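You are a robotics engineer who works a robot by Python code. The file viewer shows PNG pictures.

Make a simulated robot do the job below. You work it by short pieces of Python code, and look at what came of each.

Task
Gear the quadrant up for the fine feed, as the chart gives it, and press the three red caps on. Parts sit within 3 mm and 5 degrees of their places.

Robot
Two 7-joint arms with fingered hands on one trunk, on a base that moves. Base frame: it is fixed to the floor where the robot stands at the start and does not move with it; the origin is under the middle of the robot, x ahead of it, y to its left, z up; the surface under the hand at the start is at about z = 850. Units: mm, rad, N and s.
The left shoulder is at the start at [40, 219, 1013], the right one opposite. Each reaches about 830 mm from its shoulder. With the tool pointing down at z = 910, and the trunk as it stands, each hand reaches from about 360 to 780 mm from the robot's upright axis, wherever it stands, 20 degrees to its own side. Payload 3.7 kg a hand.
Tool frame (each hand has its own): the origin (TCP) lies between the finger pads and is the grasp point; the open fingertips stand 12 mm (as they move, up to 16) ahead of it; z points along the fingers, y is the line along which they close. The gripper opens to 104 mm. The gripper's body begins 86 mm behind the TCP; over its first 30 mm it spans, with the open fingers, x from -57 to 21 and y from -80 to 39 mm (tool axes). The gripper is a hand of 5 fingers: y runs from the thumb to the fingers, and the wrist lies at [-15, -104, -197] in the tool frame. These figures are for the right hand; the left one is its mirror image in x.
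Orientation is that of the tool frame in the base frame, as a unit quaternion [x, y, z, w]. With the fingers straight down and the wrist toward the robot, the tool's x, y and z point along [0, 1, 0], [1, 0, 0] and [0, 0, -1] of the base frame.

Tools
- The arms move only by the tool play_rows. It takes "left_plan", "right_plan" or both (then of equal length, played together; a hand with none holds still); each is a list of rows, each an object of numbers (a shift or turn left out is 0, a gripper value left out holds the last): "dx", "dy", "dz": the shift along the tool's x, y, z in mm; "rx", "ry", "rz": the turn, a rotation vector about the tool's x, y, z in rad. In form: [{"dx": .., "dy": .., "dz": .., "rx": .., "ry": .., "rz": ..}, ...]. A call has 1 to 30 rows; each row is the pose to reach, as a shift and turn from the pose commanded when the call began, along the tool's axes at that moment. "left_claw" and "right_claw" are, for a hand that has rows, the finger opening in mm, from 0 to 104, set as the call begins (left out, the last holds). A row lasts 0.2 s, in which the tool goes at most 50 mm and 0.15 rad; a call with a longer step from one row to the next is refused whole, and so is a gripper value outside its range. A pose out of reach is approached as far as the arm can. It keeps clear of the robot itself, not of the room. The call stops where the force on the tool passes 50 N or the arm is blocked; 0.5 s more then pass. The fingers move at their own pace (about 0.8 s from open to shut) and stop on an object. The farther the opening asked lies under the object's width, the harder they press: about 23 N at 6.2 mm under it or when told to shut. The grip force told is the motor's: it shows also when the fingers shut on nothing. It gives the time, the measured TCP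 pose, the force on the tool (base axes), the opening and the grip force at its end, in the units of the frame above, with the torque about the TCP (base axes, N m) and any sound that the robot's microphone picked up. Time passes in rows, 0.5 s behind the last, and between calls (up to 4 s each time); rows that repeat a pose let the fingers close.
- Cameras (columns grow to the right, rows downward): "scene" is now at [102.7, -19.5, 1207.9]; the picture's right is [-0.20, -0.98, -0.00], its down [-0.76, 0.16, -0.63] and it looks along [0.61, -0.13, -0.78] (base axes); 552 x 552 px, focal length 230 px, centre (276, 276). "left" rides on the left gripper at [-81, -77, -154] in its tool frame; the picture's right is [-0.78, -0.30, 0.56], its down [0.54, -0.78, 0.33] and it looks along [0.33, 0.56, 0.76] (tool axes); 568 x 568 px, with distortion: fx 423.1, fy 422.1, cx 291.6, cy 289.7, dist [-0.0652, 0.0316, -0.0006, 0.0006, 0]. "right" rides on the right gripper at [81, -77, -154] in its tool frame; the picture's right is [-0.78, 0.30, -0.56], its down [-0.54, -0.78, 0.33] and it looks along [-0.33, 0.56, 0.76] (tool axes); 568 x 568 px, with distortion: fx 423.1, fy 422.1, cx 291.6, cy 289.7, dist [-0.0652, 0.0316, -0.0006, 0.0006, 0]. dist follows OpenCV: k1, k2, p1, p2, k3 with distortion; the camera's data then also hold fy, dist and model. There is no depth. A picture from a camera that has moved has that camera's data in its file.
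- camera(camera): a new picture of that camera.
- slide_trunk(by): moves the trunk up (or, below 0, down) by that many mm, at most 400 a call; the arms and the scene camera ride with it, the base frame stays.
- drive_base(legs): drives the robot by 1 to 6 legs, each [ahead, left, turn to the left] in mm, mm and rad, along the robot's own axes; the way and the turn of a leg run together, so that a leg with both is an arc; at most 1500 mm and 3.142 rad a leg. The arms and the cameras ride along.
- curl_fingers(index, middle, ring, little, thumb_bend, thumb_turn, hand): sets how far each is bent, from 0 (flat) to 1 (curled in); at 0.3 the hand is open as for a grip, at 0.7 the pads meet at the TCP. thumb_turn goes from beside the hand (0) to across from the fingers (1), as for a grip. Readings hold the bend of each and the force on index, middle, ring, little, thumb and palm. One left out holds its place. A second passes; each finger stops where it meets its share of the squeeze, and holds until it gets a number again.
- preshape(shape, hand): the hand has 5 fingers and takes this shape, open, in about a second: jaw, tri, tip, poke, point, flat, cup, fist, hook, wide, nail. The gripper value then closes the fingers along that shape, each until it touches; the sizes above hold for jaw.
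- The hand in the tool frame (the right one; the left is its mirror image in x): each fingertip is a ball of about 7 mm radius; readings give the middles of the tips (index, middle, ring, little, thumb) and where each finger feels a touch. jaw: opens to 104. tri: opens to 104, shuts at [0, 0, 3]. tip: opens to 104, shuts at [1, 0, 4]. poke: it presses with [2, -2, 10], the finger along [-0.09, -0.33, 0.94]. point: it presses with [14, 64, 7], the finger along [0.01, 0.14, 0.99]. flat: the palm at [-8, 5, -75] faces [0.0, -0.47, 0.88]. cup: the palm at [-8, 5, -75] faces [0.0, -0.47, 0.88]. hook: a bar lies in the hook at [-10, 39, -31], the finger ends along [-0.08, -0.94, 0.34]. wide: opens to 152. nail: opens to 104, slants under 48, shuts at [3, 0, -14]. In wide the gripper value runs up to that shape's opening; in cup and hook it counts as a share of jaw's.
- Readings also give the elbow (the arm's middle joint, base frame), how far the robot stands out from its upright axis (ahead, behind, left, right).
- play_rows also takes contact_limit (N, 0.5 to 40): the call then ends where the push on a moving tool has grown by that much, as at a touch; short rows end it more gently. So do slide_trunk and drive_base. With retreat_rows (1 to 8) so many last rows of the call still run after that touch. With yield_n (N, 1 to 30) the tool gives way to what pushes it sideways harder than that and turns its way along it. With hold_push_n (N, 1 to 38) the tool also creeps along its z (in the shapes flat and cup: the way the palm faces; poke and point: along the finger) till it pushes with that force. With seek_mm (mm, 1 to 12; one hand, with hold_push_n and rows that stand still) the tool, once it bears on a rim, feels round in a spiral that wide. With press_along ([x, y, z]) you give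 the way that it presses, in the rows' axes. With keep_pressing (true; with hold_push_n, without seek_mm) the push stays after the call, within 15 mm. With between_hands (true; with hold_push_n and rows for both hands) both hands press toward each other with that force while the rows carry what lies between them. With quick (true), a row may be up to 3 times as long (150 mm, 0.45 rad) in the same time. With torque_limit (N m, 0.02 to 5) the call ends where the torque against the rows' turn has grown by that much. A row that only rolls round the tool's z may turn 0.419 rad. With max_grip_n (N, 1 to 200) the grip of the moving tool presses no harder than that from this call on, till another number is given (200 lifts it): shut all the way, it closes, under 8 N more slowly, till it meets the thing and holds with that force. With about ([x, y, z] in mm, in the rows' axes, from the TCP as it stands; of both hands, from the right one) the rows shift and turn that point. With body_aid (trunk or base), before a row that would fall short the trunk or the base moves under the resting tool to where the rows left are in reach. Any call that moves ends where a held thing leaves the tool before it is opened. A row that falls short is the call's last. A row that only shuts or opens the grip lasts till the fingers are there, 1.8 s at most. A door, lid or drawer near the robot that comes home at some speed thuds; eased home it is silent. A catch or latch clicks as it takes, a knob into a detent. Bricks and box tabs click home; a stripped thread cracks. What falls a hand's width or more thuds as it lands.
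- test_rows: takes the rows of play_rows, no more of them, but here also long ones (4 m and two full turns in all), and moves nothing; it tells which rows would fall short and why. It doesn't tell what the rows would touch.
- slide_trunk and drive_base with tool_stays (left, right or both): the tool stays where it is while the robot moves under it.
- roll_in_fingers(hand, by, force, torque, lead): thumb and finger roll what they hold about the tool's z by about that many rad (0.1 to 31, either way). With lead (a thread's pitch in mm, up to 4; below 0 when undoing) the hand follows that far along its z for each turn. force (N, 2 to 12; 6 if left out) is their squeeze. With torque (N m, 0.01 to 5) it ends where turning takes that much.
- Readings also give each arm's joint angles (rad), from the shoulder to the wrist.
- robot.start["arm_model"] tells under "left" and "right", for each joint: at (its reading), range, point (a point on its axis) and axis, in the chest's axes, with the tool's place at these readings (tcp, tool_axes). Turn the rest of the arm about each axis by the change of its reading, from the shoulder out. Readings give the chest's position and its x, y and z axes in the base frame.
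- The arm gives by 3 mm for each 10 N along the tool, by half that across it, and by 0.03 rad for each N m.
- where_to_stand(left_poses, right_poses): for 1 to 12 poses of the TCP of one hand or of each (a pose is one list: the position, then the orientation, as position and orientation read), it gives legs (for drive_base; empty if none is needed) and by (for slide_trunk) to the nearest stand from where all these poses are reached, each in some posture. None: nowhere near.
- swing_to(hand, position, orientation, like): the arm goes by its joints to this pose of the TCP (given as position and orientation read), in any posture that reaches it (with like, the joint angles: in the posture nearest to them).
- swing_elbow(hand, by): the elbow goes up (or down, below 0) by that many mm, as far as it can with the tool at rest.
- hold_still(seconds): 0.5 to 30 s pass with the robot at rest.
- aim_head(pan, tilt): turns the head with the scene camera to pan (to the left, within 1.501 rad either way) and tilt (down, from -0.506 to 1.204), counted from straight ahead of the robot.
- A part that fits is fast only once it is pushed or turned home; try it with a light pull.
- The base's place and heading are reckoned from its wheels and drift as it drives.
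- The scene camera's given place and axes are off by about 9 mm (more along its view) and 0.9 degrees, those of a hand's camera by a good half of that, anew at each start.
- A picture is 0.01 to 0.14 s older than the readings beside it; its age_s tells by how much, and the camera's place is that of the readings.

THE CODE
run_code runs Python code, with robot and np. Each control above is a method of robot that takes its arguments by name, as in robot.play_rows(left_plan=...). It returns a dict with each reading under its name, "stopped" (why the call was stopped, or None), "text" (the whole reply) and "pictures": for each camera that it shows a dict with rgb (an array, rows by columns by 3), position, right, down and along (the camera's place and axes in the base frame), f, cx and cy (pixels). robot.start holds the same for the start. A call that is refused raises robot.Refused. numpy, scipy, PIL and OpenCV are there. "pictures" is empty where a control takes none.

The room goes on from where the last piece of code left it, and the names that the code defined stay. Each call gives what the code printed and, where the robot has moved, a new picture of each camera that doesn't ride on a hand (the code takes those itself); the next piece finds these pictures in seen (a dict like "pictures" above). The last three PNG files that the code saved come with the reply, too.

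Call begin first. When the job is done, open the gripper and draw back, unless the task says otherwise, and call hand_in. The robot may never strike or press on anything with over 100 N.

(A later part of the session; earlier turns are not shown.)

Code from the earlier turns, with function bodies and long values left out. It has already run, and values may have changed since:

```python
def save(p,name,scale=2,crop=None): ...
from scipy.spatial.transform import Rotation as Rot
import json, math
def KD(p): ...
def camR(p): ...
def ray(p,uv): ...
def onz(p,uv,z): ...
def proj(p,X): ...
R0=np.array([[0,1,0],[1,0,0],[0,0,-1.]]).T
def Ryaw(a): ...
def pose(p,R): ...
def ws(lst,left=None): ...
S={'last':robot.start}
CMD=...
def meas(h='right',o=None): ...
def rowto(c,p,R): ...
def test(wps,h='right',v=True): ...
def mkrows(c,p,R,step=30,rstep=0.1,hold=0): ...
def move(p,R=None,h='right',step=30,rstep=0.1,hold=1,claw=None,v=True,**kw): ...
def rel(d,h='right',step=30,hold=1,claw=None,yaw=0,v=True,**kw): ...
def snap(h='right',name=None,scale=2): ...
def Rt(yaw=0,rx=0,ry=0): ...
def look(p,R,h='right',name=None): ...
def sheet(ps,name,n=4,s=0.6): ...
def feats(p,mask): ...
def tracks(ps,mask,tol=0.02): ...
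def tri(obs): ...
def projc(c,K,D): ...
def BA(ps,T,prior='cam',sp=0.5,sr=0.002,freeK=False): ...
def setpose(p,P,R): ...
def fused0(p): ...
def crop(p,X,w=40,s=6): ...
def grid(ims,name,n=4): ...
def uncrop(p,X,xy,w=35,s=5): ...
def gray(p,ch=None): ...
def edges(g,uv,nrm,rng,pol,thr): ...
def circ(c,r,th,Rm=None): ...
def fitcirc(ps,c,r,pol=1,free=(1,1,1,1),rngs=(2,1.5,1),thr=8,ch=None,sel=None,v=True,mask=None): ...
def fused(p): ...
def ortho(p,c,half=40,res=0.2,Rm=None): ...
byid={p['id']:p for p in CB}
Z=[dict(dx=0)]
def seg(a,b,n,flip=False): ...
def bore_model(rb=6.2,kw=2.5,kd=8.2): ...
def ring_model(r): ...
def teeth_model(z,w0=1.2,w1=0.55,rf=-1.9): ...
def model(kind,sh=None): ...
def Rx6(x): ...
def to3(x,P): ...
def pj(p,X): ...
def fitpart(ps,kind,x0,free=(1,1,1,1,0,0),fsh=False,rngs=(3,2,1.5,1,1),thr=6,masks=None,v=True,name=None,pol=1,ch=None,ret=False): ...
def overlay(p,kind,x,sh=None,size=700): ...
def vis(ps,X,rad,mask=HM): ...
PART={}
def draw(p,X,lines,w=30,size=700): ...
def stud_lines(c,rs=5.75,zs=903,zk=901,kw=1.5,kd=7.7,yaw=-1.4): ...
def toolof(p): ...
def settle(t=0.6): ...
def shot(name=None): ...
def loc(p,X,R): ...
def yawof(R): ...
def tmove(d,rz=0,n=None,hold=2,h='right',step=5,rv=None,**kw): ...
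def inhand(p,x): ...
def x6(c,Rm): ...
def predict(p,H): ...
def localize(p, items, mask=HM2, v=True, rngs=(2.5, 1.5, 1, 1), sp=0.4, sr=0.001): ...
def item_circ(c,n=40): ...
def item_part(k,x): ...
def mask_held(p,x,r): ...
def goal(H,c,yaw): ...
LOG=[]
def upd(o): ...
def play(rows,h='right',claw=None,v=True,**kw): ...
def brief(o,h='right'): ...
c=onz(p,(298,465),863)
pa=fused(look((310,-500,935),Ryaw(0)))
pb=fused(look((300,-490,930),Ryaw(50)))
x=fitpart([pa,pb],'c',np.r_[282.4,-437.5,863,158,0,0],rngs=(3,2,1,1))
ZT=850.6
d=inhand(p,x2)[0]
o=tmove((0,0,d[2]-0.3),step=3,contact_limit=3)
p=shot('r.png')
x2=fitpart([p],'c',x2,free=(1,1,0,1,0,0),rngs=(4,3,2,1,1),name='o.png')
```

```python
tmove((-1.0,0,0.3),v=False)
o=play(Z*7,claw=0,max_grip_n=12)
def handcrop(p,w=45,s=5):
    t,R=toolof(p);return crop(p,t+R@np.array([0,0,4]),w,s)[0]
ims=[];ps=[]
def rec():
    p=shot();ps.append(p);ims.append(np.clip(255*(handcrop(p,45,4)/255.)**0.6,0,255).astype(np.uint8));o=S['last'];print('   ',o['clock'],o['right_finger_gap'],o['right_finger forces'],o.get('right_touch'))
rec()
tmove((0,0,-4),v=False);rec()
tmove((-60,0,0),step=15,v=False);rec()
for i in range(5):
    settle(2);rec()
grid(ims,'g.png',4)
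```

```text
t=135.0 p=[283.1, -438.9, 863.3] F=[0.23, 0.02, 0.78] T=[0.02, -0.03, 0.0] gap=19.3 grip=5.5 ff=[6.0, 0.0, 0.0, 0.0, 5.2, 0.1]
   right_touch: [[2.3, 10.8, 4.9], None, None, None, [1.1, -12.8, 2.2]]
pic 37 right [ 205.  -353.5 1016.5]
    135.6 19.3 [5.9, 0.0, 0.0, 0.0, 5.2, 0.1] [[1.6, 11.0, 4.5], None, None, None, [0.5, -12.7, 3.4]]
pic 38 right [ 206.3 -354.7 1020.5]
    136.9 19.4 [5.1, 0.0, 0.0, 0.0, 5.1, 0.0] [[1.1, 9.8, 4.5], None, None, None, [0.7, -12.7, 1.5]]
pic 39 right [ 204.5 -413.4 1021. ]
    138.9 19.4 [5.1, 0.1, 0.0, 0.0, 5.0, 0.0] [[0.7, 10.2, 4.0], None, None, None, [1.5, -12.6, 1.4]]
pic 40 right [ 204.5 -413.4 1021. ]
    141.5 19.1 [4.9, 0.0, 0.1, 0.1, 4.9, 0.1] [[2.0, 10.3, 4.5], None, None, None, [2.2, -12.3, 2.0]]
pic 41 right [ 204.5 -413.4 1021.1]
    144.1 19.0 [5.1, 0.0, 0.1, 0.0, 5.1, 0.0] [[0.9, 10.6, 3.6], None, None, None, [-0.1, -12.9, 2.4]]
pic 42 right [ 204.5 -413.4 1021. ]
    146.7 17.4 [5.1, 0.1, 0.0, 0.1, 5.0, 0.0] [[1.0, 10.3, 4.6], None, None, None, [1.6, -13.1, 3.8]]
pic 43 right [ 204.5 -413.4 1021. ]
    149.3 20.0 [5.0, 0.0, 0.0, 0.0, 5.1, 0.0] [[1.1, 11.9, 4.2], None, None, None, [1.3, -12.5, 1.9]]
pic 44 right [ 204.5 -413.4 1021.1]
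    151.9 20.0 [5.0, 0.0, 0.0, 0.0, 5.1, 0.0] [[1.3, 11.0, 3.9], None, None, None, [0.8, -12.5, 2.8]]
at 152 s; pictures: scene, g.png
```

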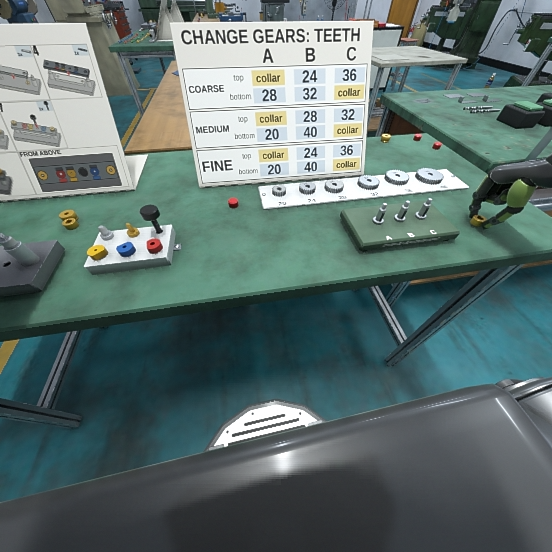

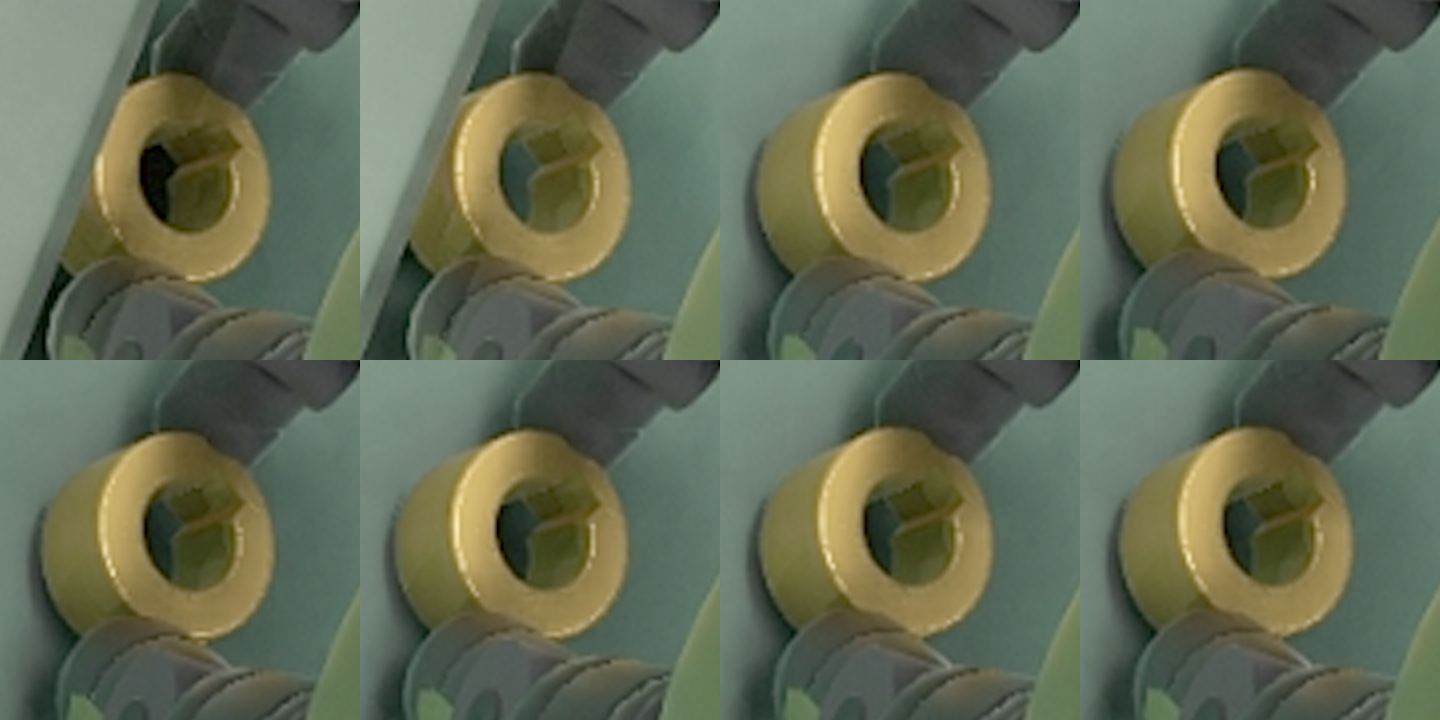

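```python
def part_in(p,k,x0,rngs=(4,3,2,1,1),name=None,v=True):
    x=fitpart([p],k,x0,free=(1,1,0,1,0,0),rngs=rngs,name=name,v=v);return x,inhand(p,x)
t,R=toolof(ps[-1]);x,H=part_in(ps[-1],'c',np.r_[t[:2],t[2]-0.3,157,0,0]);print(H[0])
t,R=goal(H,(326,-524,867),157-85)
move(t,R,step=10,rstep=0.08,hold=2)
ims=[];rec()
o=tmove((0,0,6),step=1,contact_limit=1.5)
o=play(Z*4,claw=38)
rec()
tmove((0,0,-30),step=10,v=False)
p=shot('r.png');x,H=part_in(p,'c',np.r_[326,-524,862.8,72,0,0],name='o.png')
grid(ims,'g.png',2)
```

```text
c [ 280.7  -496.5   866.84  158.24    0.      0.  ]  n 93 mad 0.201
[ 1.29 -0.09  0.29]
t=156.1 p=[326.1, -524.0, 867.0] F=[0.04, 0.16, -0.2] T=[0.0, 0.01, -0.01] gap=18.6 grip=5.1 ff=[4.6, 0.1, 0.0, 0.1, 4.6, 0.0]
   right_touch: [[0.9, 10.4, 3.8], None, None, None, [1.0, -13.5, 3.1]]
pic 45 right [ 404.8 -442.8 1022.5]
    156.7 18.6 [4.6, 0.0, 0.0, 0.1, 4.6, 0.0] [[0.7, 9.7, 3.5], None, None, None, [1.4, -13.4, 3.1]]
t=158.6 p=[326.1, -524.6, 861.5] F=[-0.2, -0.3, 1.0] T=[-0.05, -0.03, 0.01] gap=18.7 grip=5.4 ff=[4.9, 0.1, 0.1, 0.0, 4.9, 0.1]
   right_touch: [[0.4, 10.5, 3.5], None, None, None, [1.3, -12.9, 3.2]]
   stopped in row 7 (right hand): the force on the tool changed by as much as was asked; the commanded pose now lies on the row's line, as far along as the tool got
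t=160.4 p=[326.2, -524.6, 861.6] F=[-0.08, 0.01, -0.06] T=[0.04, 0.01, 0.01] gap=37.5 grip=0.2 ff=[0.0, 0.1, 0.1, 0.0, 0.1, 0.1]
pic 46 right [ 404.2 -444.3 1017.1]
    161.0 37.5 [0.0, 0.0, 0.0, 0.0, 0.1, 0.1] None
pic 47 right [ 403.6 -444.3 1046.4]
c [ 328.28 -523.62  862.8    70.81    0.      0.  ]  n 94 mad 0.192
at 163 s; pictures: scene, r.png, o.png, g.png
```

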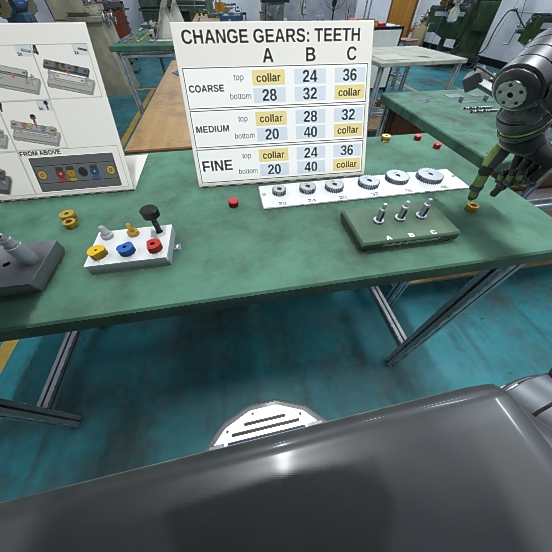

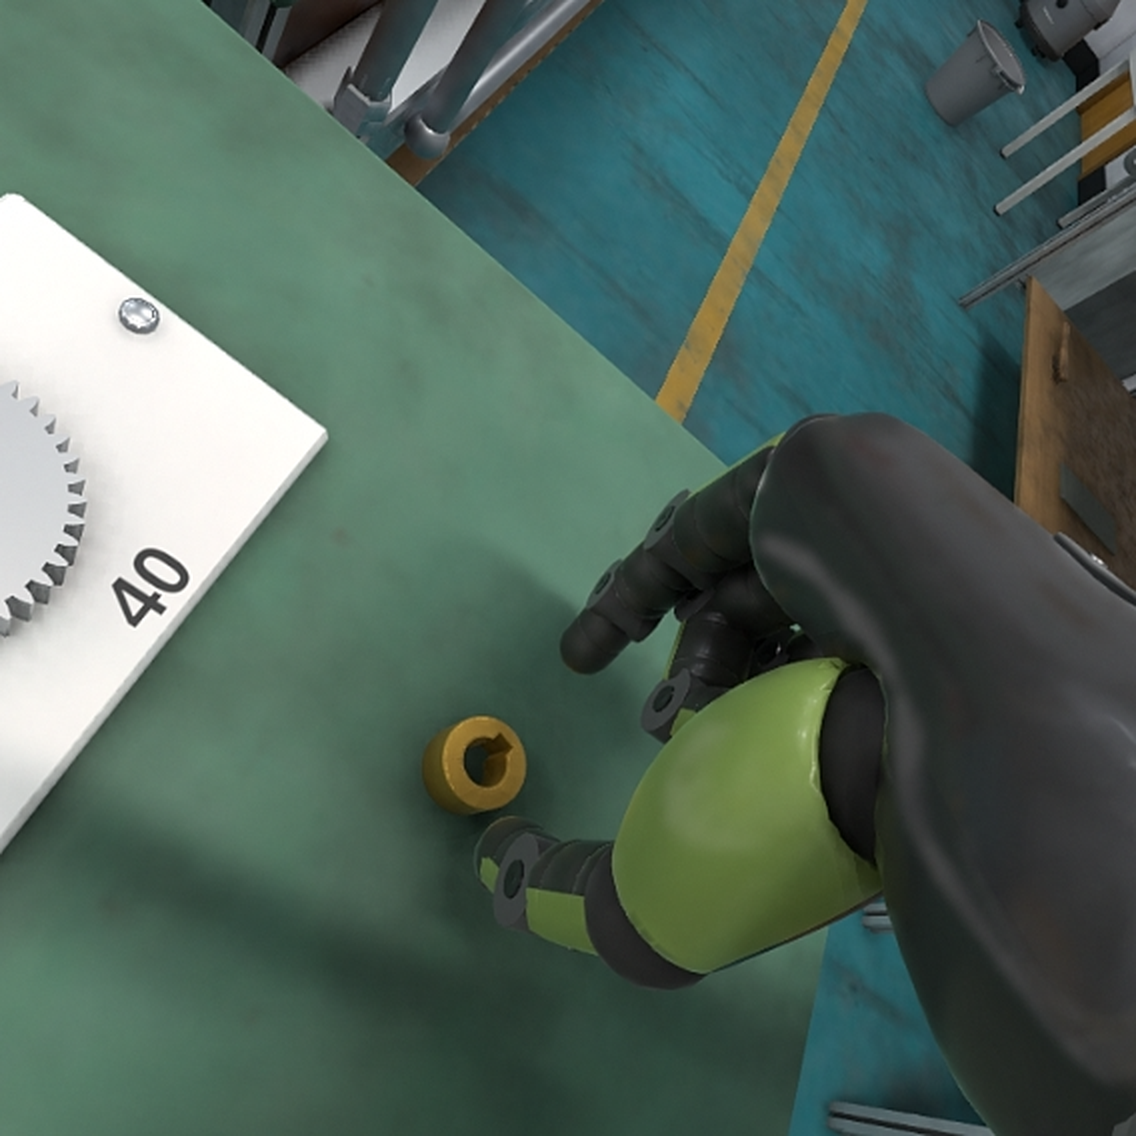

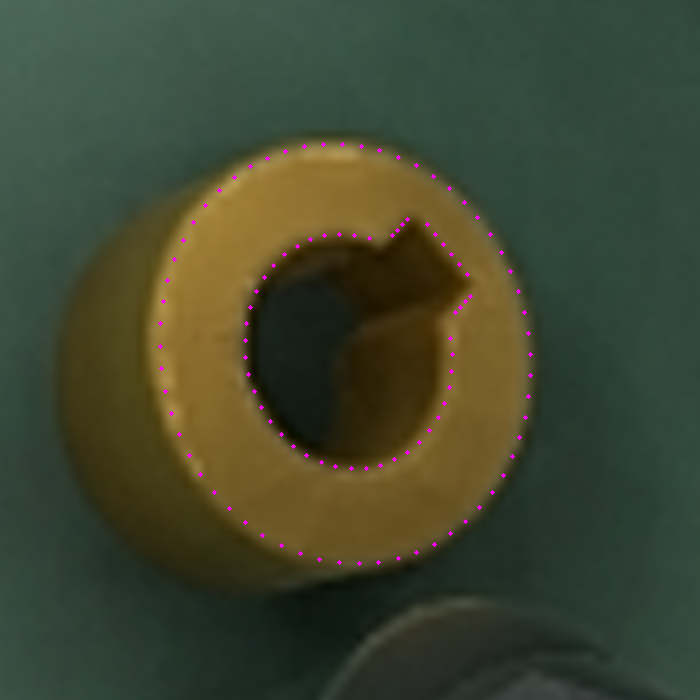

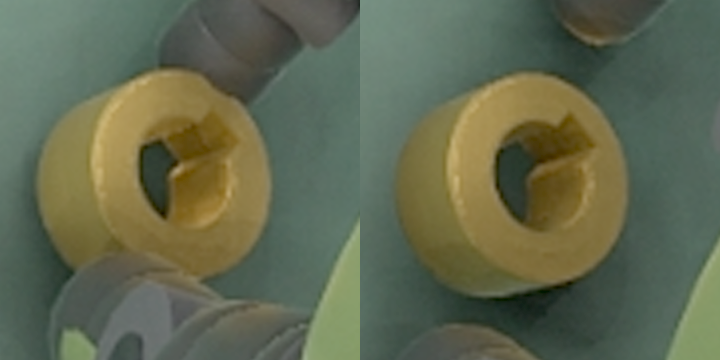

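```python
p1=p
move((326,-524,905),meas()[1],v=False)
upd(robot.preshape(shape='tri',hand='right'))
move((327,-524,900),Ryaw(71),claw=40,v=False,rstep=0.13)
p=shot();x=fitpart([p1,p],'c',x,rngs=(5,3,2,1,1))
move(np.r_[x[:2],875],Ryaw(71),step=10,v=False)
p=shot();x[2]=862.6;x,H=part_in(p,'c',x);d=H[0];print(d)
tmove((d[0],d[1]-0.5,d[2]-2),claw=32,v=False)
o=tmove((0,0,6),step=0.75,hold=0,contact_limit=2)
o=play(Z*9,claw=0,max_grip_n=6,hold_push_n=2)
ims=[];ps=[];rec()
tmove((0,0,-5),v=False);rec()
for i in range(6):
    settle(2);rec()
grid(ims,'g.png',4)
```

```text
pic 48 right [ 224.3 -570.2 1052.9]
c [ 328.34 -523.4   863.04   70.93    0.      0.  ]  n 202 mad 0.228
pic 49 right [ 226.8 -570.  1029.5]
c [ 328.8  -522.33  862.6    71.53    0.      0.  ]  n 101 mad 0.27
[ 1.09  0.82 12.7 ]
t=174.2 p=[328.6, -522.3, 863.2] F=[-0.2, 0.1, 0.5] T=[0.0, -0.03, 0.0] gap=30.5 grip=0.1 ff=[0.1, 0.1, 0.1, 0.0, 0.4, 0.0]
   right_touch: [None, None, None, None, [4.0, -27.4, 12.5]]
   stopped in row 5 (right hand): the force on the tool changed by as much as was asked; the commanded pose now lies on the row's line, as far along as the tool got
t=177.4 p=[328.8, -522.3, 863.0] F=[-0.17, -0.17, 2.02] T=[-0.05, -0.02, 0.0] gap=15.4 grip=6.1 ff=[3.8, 3.2, 0.0, 0.0, 6.5, 0.0]
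   right_touch: [[5.9, 10.2, 5.0], [-5.8, 9.9, 3.7], None, None, [-0.5, -13.3, 3.9]]
pic 50 right [ 226.3 -568.3 1016.1]
    178.0 15.4 [3.4, 3.1, 0.0, 0.0, 6.3, 0.0] [[5.8, 9.8, 4.5], [-5.3, 10.5, 4.6], None, None, [-0.4, -11.9, 3.7]]
pic 51 right [ 225.2 -569.6 1020.2]
    179.2 14.3 [3.6, 3.0, 0.0, 0.0, 6.2, 0.0] [[6.0, 9.2, 3.9], [-6.1, 10.1, 3.9], None, None, [0.0, -11.2, 2.9]]
pic 52 right [ 224.5 -569.6 1020.3]
    181.8 15.2 [3.7, 3.3, 0.1, 0.0, 6.4, 0.1] [[6.2, 9.9, 3.4], [-5.2, 10.4, 3.5], None, None, [-1.0, -10.6, 2.4]]
pic 53 right [ 224.5 -569.6 1020.3]
    184.4 14.4 [3.7, 2.8, 0.0, 0.1, 5.7, 0.0] [[5.9, 9.0, 4.5], [-5.9, 10.4, 3.7], None, None, [0.0, -11.1, 2.9]]
pic 54 right [ 224.5 -569.6 1020.3]
    187.0 14.4 [3.6, 2.7, 0.1, 0.0, 5.7, 0.1] [[5.6, 8.7, 4.4], [-6.5, 10.3, 4.0], None, None, [-0.2, -11.2, 2.8]]
pic 55 right [ 224.5 -569.6 1020.3]
    189.6 14.7 [3.9, 2.6, 0.1, 0.1, 5.8, 0.0] [[6.0, 9.8, 4.7], [-6.5, 10.2, 4.0], None, None, [0.3, -12.1, 2.6]]
pic 56 right [ 224.5 -569.6 1020.3]
    192.2 14.7 [3.9, 2.7, 0.0, 0.0, 5.8, 0.0] [[6.3, 9.4, 3.9], [-6.6, 10.7, 5.1], None, None, [0.6, -11.8, 3.3]]
pic 57 right [ 224.5 -569.6 1020.3]
    194.8 14.7 [4.0, 2.5, 0.0, 0.1, 5.8, 0.0] [[6.0, 9.2, 4.1], [-5.9, 9.7, 3.5], None, None, [0.5, -11.9, 2.7]]
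at 195 s; pictures: scene, g.png
```

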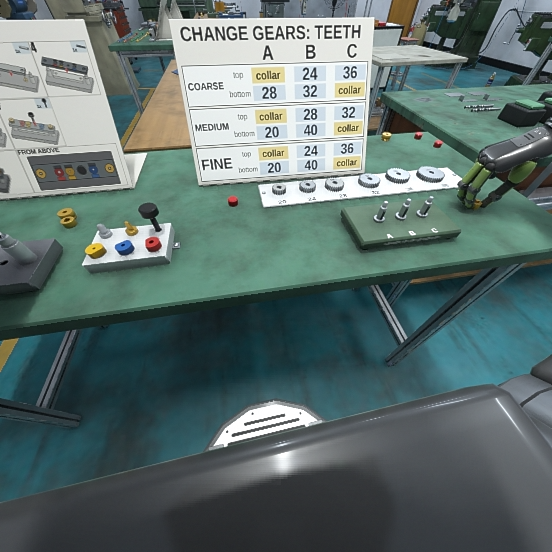

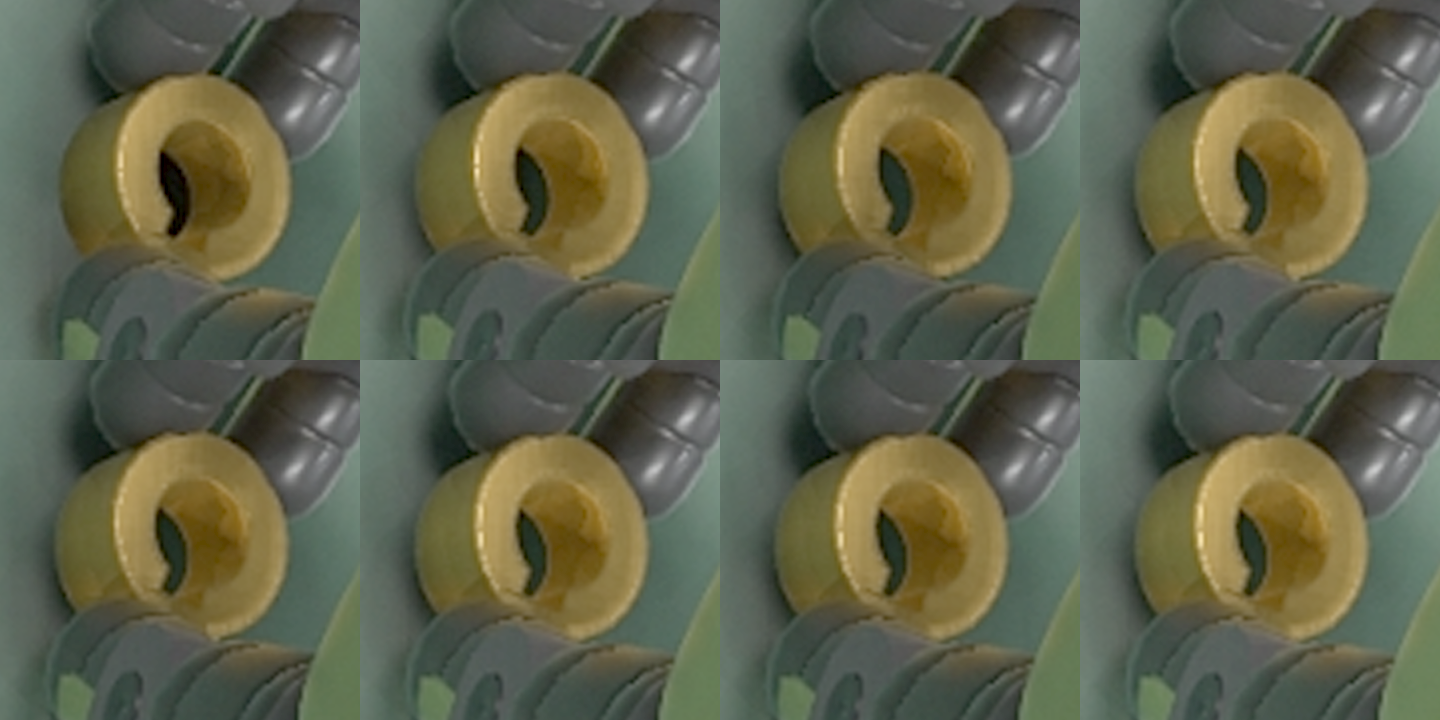

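```python
ims=[];ps=[]
move((326,-524,868),Ryaw(-11.5),step=10,rstep=0.08,hold=2,v=False);rec()
for i in range(2):
    tmove((-50,0,0),step=20,hold=0,v=False);tmove((50,0,0),step=20,hold=0,v=False);rec()
o=tmove((0,0,8),step=1,hold=0,contact_limit=1.5)
o=play(Z*4,claw=38,v=False);rec()
grid(ims,'g.png',4)
tmove((0,0,-30),step=10,v=False)
pa=fused(look((345,-545,930),Rt(0)));pb=fused(look((345,-535,930),Rt(40)))
x=fitpart([pa,pb],'c',np.r_[326,-524,863,-11,0,0],rngs=(6,4,2,1,1));PART['c1']=x
grid([ortho(byid[20],(325.83,-524.22,863.2),17.5,0.05),ortho(byid[21],(325.83,-524.22,863.2),17.5,0.05),ortho(pa,x[:3],17.5,0.05),ortho(pb,x[:3],17.5,0.05)],'g2.png',2)
```

```text
pic 58 right [ 266.6 -428.4 1023.4]
    199.8 16.7 [3.4, 3.8, 0.2, 0.0, 6.1, 0.0] [[6.0, 9.8, 3.3], [-5.9, 9.8, 3.6], None, None, [-0.8, -10.3, 3.2]]
pic 59 right [ 267.1 -427.9 1023.2]
    202.5 15.3 [3.5, 3.2, 0.0, 0.0, 5.7, 0.1] [[6.0, 8.9, 3.8], [-6.6, 9.3, 4.0], None, None, [0.1, -10.5, 2.5]]
pic 60 right [ 266.8 -428.  1023.1]
    205.1 13.8 [3.5, 3.8, 0.0, 0.1, 6.1, 0.0] [[5.2, 8.4, 3.8], [-6.4, 9.5, 4.7], None, None, [-0.4, -11.4, 3.2]]
t=207.2 p=[326.4, -524.9, 862.3] F=[0.4, -0.4, 0.8] T=[0.02, -0.01, -0.01] gap=13.7 grip=6.5 ff=[3.1, 3.8, 0.0, 0.1, 6.5, 0.0]
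   right_touch: [[6.0, 9.2, 3.9], [-5.5, 10.4, 4.1], None, None, [0.6, -11.2, 3.8]]
   stopped in row 8 (right hand): the force on the tool changed by as much as was asked; the commanded pose now lies on the row's line, as far along as the tool got
pic 61 right [ 267.  -427.2 1017.3]
    209.5 37.7 [0.0, 0.0, 0.0, 0.0, 0.0, 0.0] None
pic 62 right [ 267.3 -461.8 1085.2]
pic 63 right [ 232.1 -520.6 1083.6]
c [ 326.96 -523.76  861.31   -8.85    0.      0.  ]  n 219 mad 0.297
at 215 s; pictures: scene, g.png, g2.png
```

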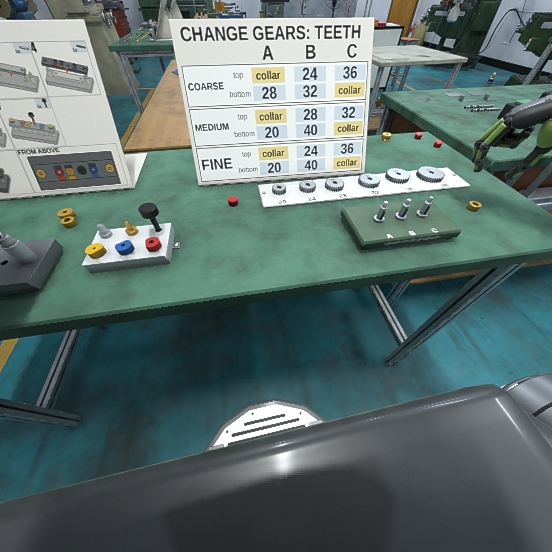

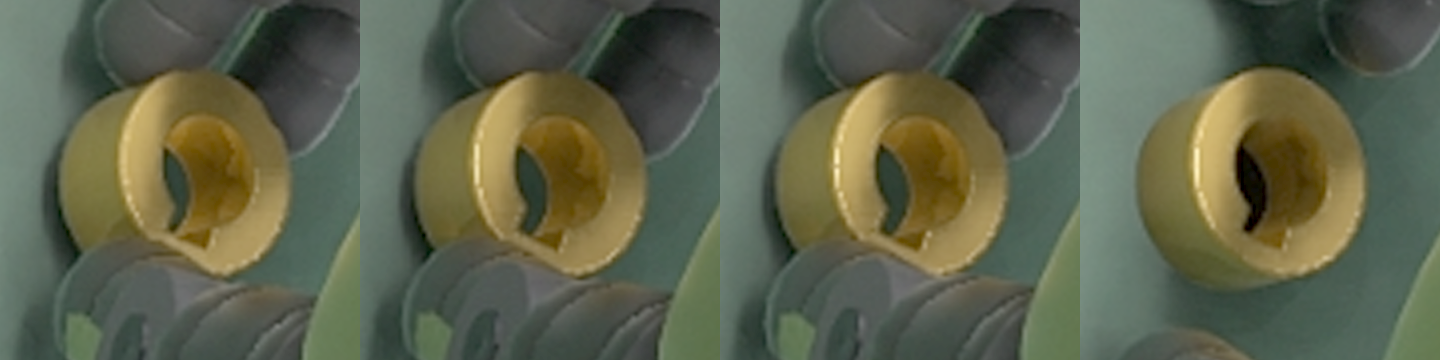

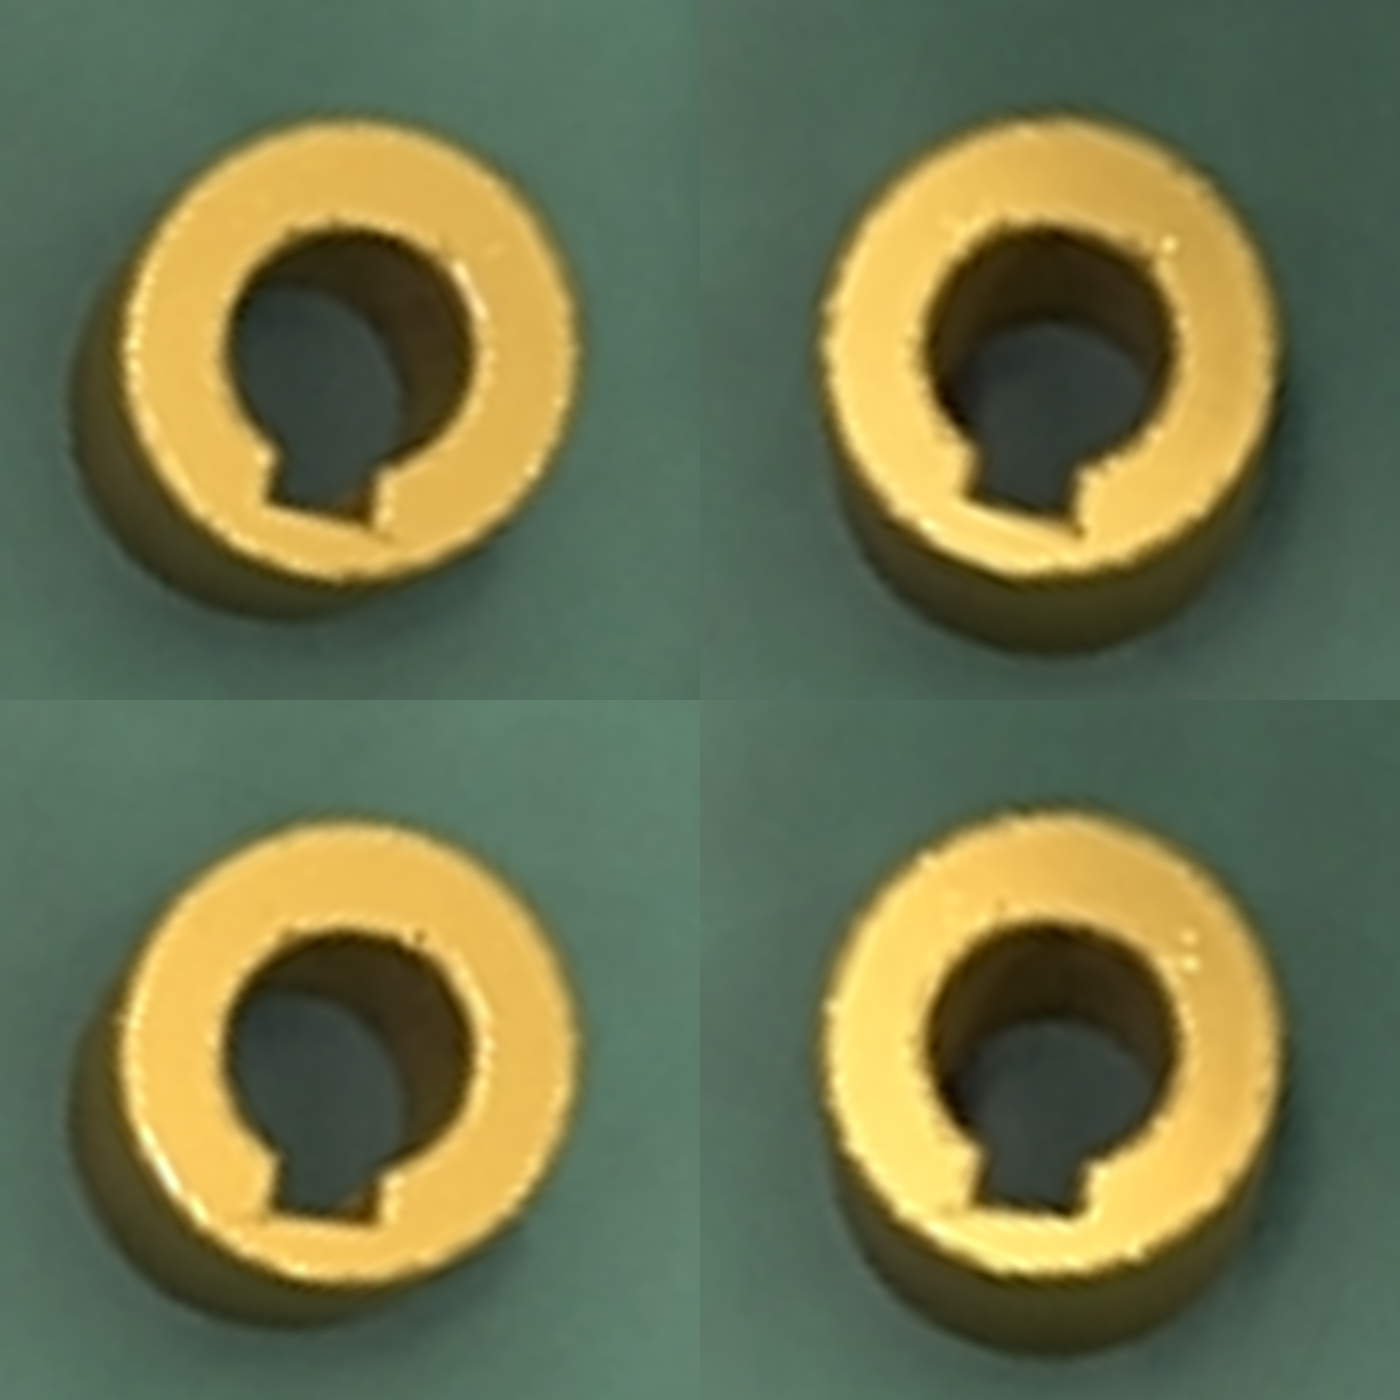

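```python
def Rlean(yaw,a):  # a>0: the camera side of the hand goes down
    return Ryaw(yaw)@Rot.from_euler('y',-a,degrees=True).as_matrix()
print(Rlean(0,45)@np.array([81,-77,-154]),Rlean(0,-35)@np.array([-55,20,-45]))
CMD['right']=meas()
for pos in [(327,-524),(327,-570),(300,-540)]:
  for yaw in (0,30,45,60,90):
    wp=[((pos[0],pos[1],920),Rlean(yaw,0)),((pos[0],pos[1],865),Rlean(yaw,0)),((pos[0],pos[1],862),Rlean(yaw,45)),((pos[0],pos[1],865),Rlean(yaw,0)),((pos[0],pos[1],862),Rlean(yaw,-35))]
    o=test(wp,v=False);print(pos,yaw,o['text'].split('\n')[0][:170])
print(onz(p1,[(235/2,0),(725/2,465/2)],850.6), onz(p1,[(825/2,930/2),(790/2,1130/2)],850.6))
```

```text
[-77.   166.17  51.62] [ 20.   -70.86   5.32]
(327, -524) 0 every row is in reach
(327, -524) 30 every row is in reach
(327, -524) 45 right hand would fall short: row 5 (row 5: joint 1, 5 at its end (1 is at the shoulder); short by 1.0 mm and 0.087 rad; no clear posture reaches the last pose from here; 
(327, -524) 60 right hand would fall short: row 5 (row 5: joint 1, 5, 6 at its end (1 is at the shoulder); short by 1.0 mm and 0.227 rad; no clear posture reaches the last pose from her
(327, -524) 90 right hand would fall short: row 5 (row 5: joint 5, 6 at its end (1 is at the shoulder); short by 2.0 mm and 0.489 rad; no clear posture reaches the last pose from here; 
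(327, -570) 0 every row is in reach
(327, -570) 30 right hand would fall short: row 5 (row 5: joint 1, 5 at its end (1 is at the shoulder); short by 1.0 mm and 0.122 rad; no clear posture reaches the last pose from here; 
(327, -570) 45 right hand would fall short: row 5 (row 5: joint 1, 5 at its end (1 is at the shoulder); short by 2.0 mm and 0.279 rad; no clear posture reaches the last pose from here; 
(327, -570) 60 right hand would fall short: row 5 (row 5: joint 1 at its end (1 is at the shoulder); short by 2.0 mm and 0.419 rad; no clear posture reaches the last pose from here; it 
(327, -570) 90 right hand would fall short: row 1, 2, 4, 5 (row 1: joint 5, 6 at its end (1 is at the shoulder); short by 11.0 mm and 0.244 rad; no clear posture reaches the last pose f
(300, -540) 0 every row is in reach
(300, -540) 30 every row is in reach
(300, -540) 45 right hand would fall short: row 5 (row 5: joint 1, 5, 6 at its end (1 is at the shoulder); short by 0.0 mm and 0.052 rad; the last pose is in reach with the trunk moved 
(300, -540) 60 right hand would fall short: row 5 (row 5: joint 5, 6 at its end (1 is at the shoulder); short by 2.0 mm and 0.192 rad; no clear posture reaches the last pose from here; 
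(300, -540) 90 right hand would fall short: row 5 (row 5: joint 5, 6 at its end (1 is at the shoulder); short by 2.0 mm and 0.454 rad; no clear posture reaches the last pose from here; 
[[ 505.79 -695.08  850.6 ]
 [ 284.07 -679.    850.6 ]] [[ 191.87 -540.65  850.6 ]
 [ 191.54 -481.99  850.6 ]]
at 215 s; pictures: scene
```

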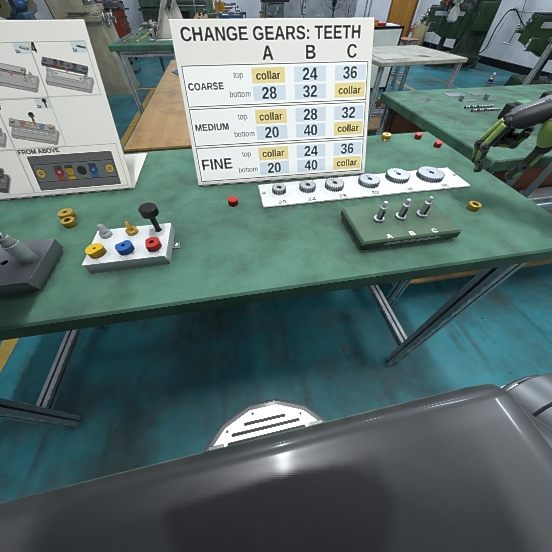

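```python
upd(robot.preshape(shape='tip',hand='right'))
PC=np.array([0.7,-0.5,3.5])   # pinch centre in the tool frame
x=fitpart([pa,pb],'c',np.r_[326.5,-523.8,862.7,-9,0,0],free=(1,1,0,1,0,0),rngs=(3,2,1,1))
R=Rlean(30,-35)
move(np.r_[x[:2],905]-R@PC,R,claw=38,v=False,rstep=0.1)
move(np.r_[x[:2],874]-R@PC,R,step=10,v=False)
p=shot('r.png');x,H=part_in(p,'c',x,name='o.png');t,R=toolof(p);print(t+R@PC-x[:3])
```

```text
c [ 326.58 -523.77  862.7    -7.77    0.      0.  ]  n 202 mad 0.28
pic 64 right [ 270.8 -583.3 1050.5]
c [ 326.95 -523.76  862.7    -7.56    0.      0.  ]  n 109 mad 0.229
[-1.81 -0.32 12.3 ]
at 221 s; pictures: scene, r.png, o.png
```

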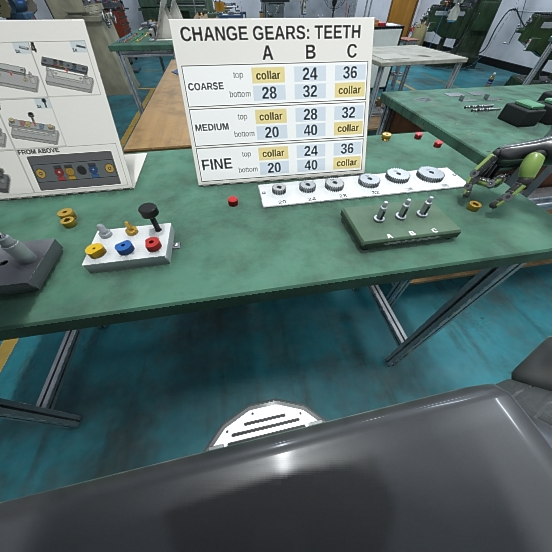

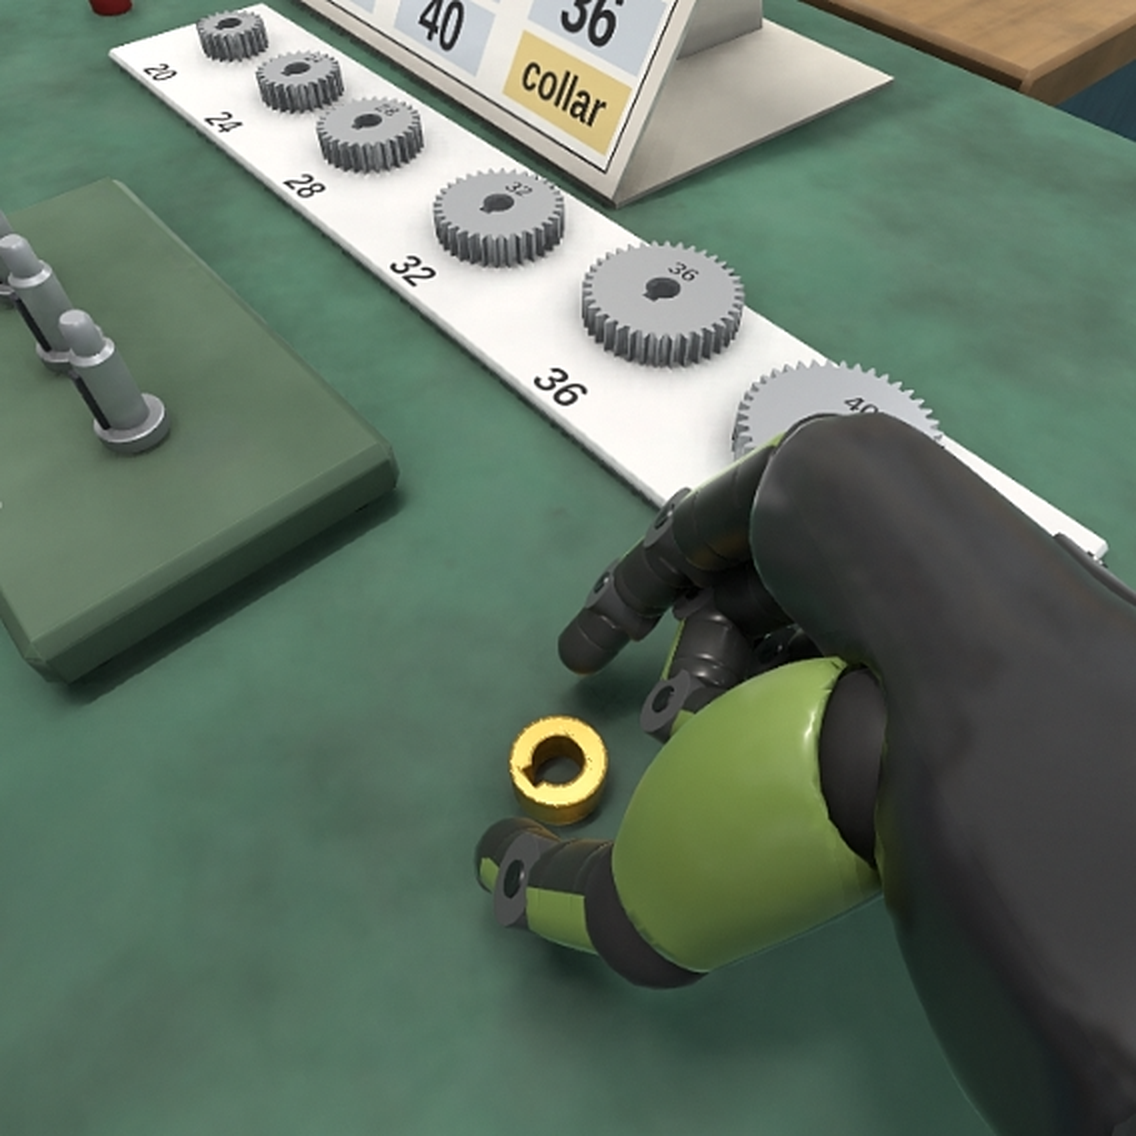

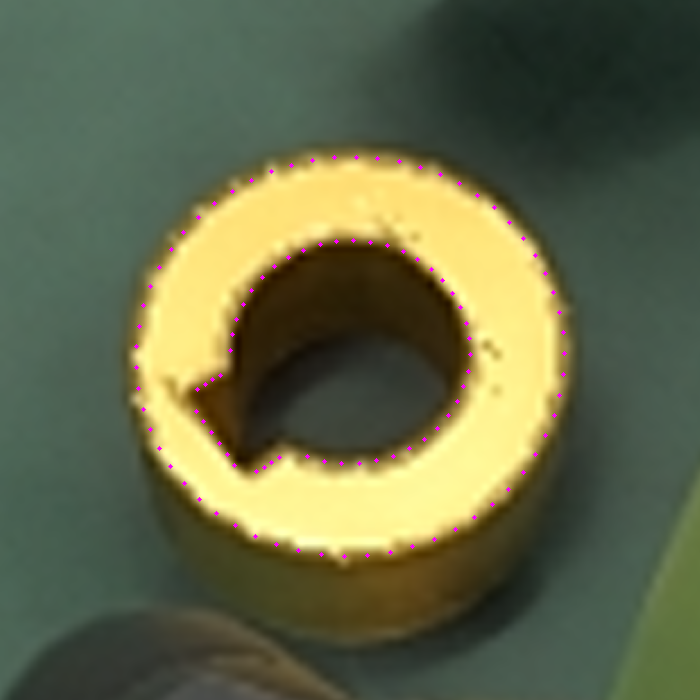

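```python
def wmove(d,h='right',**kw):
    return tmove(meas(h)[1].T@np.array(d,float),h=h,**kw)
e=x[:3]-(t+R@PC)
wmove((e[0],e[1],0),claw=33,v=False)
o=wmove((0,0,-19),step=1,hold=0,contact_limit=2)
t,R=meas();print('pinch centre',t+R@PC)
p=shot();x,H=part_in(p,'c',x);t,R=toolof(p);print(t+R@PC-x[:3])
ims=[];ps=[];rec()
o=play(Z*9,claw=0,max_grip_n=5);rec()
wmove((0,0,7),v=False);rec();settle(2);rec()
grid(ims,'g.png',4)
```

```text
t=226.3 p=[330.3, -526.6, 862.1] F=[0.1, 0.5, -0.4] T=[-0.01, 0.0, 0.02] gap=28.7 grip=6.2 ff=[1.0, 0.0, 0.0, 0.0, 1.1, 0.0]
   right_touch: [[0.7, 12.3, 2.2], None, None, None, [1.6, -10.9, 1.7]]
   stopped in row 18 (right hand): the force on the tool changed by as much as was asked; the commanded pose now lies on the row's line, as far along as the tool got
pinch centre [ 328.57 -524.61  859.64]
pic 65 right [ 272.6 -583.6 1035.7]
c [ 327.61 -521.76  862.7    -6.74    0.      0.  ]  n 107 mad 0.208
[-0.65 -1.83 -2.36]
pic 66 right [ 272.6 -583.7 1035.4]
    227.5 31.2 [0.4, 0.0, 0.0, 0.1, 0.0, 0.0] [[-4.8, 21.5, 10.6], None, None, None, None]
t=229.8 p=[328.8, -525.2, 863.1] F=[-0.06, -0.39, 0.83] T=[0.0, 0.01, 0.03] gap=21.7 grip=2.7 ff=[2.3, 0.0, 0.1, 0.1, 3.4, 0.0]
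   right_touch: [[0.8, 12.0, 4.4], None, None, None, [-1.2, -12.8, 6.1]]
pic 67 right [ 272.6 -583.7 1035.7]
    230.4 22.0 [2.4, 0.0, 0.1, 0.0, 3.4, 0.1] [[0.3, 11.9, 3.5], None, None, None, [-1.0, -13.0, 5.9]]
pic 68 right [ 273.9 -582.8 1042.1]
    231.9 21.7 [2.4, 0.1, 0.0, 0.1, 2.5, 0.0] [[0.6, 11.9, 3.3], None, None, None, [0.8, -10.8, 2.2]]
pic 69 right [ 273.9 -582.8 1042.1]
    234.5 22.6 [2.2, 0.0, 0.0, 0.0, 2.2, 0.0] [[0.9, 12.5, 3.6], None, None, None, [1.4, -11.4, 3.1]]
at 235 s; pictures: scene, g.png
```

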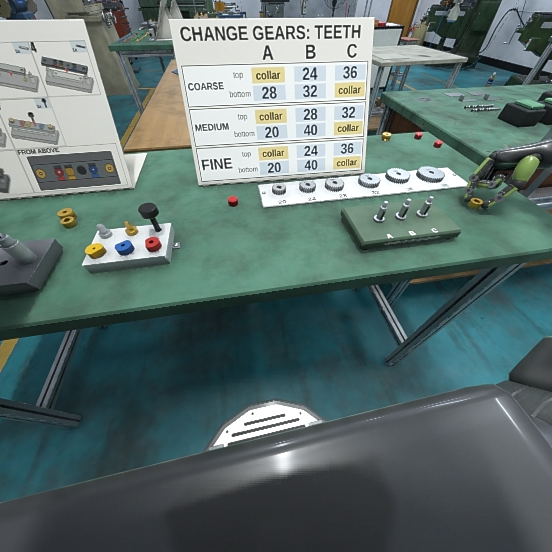

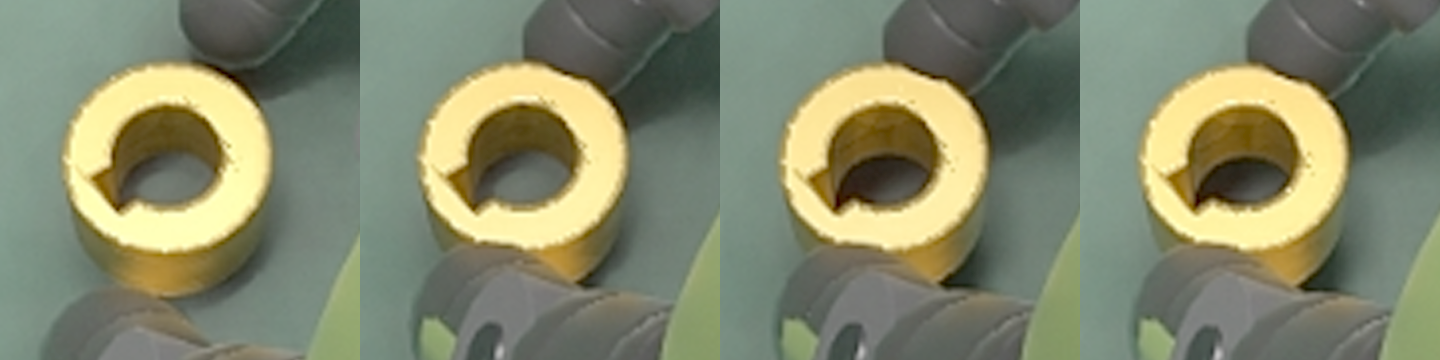

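```python
ims=[];ps=[]
o=play(Z*4,claw=0,max_grip_n=10)
wmove((0,0,2.5),v=False)
def leanby(deg,n=None,**kw):
    n=n or int(abs(deg)/5+0.99)
    rows=[dict(ry=-math.radians(deg)*min(1,(i+1)/n)) for i in range(n+2)]
    return play(rows,about=[float(v) for v in PC],**kw)
rec()
o=leanby(40,contact_limit=4);rec()
if not o['stopped']:
    o=leanby(40,contact_limit=4);rec()
t,R=meas();print(t+R@PC,R[:,2])
grid(ims,'g.png',4);save(ps[-1],'r.png',2)
```

```text
t=235.4 p=[327.4, -528.6, 869.5] F=[0.04, -0.23, -0.1] T=[-0.05, 0.02, 0.01] gap=19.9 grip=4.6 ff=[3.5, 0.0, 0.0, 0.1, 3.5, 0.1]
   right_touch: [[1.6, 11.7, 3.6], None, None, None, [1.8, -10.6, 3.7]]
pic 70 right [ 274.  -584.2 1042.9]
    236.7 19.9 [3.4, 0.0, 0.0, 0.0, 3.5, 0.0] [[0.9, 11.9, 3.4], None, None, None, [1.3, -10.9, 3.4]]
t=238.9 p=[327.5, -524.4, 873.9] F=[0.51, 0.04, -0.54] T=[0.01, 0.03, -0.03] gap=21.8 grip=4.8 ff=[3.6, 0.0, 0.0, 0.0, 3.6, 0.1]
   right_touch: [[1.7, 11.0, 4.4], None, None, None, [2.3, -11.3, 3.8]]
pic 71 right [ 214.4 -482.4 1021.2]
    239.5 21.8 [3.6, 0.0, 0.0, 0.1, 3.6, 0.1] [[0.8, 10.7, 4.8], None, None, None, [1.7, -11.8, 3.1]]
t=242.5 p=[326.8, -523.1, 870.5] F=[-0.12, 0.21, -0.35] T=[0.02, -0.01, -0.02] gap=21.8 grip=4.2 ff=[3.6, 0.0, 0.0, 0.0, 3.5, 0.0]
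   right_touch: [[1.5, 11.7, 3.7], None, None, None, [2.6, -11.7, 3.0]]
pic 72 right [ 176.8 -416.6  925.4]
    243.1 21.8 [3.6, 0.0, 0.0, 0.1, 3.4, 0.1] [[1.7, 10.9, 4.3], None, None, None, [1.7, -12.3, 3.3]]
[ 327.34 -524.95  867.42] [ 0.35 -0.61 -0.71]
at 243 s; pictures: scene, g.png, r.png
```

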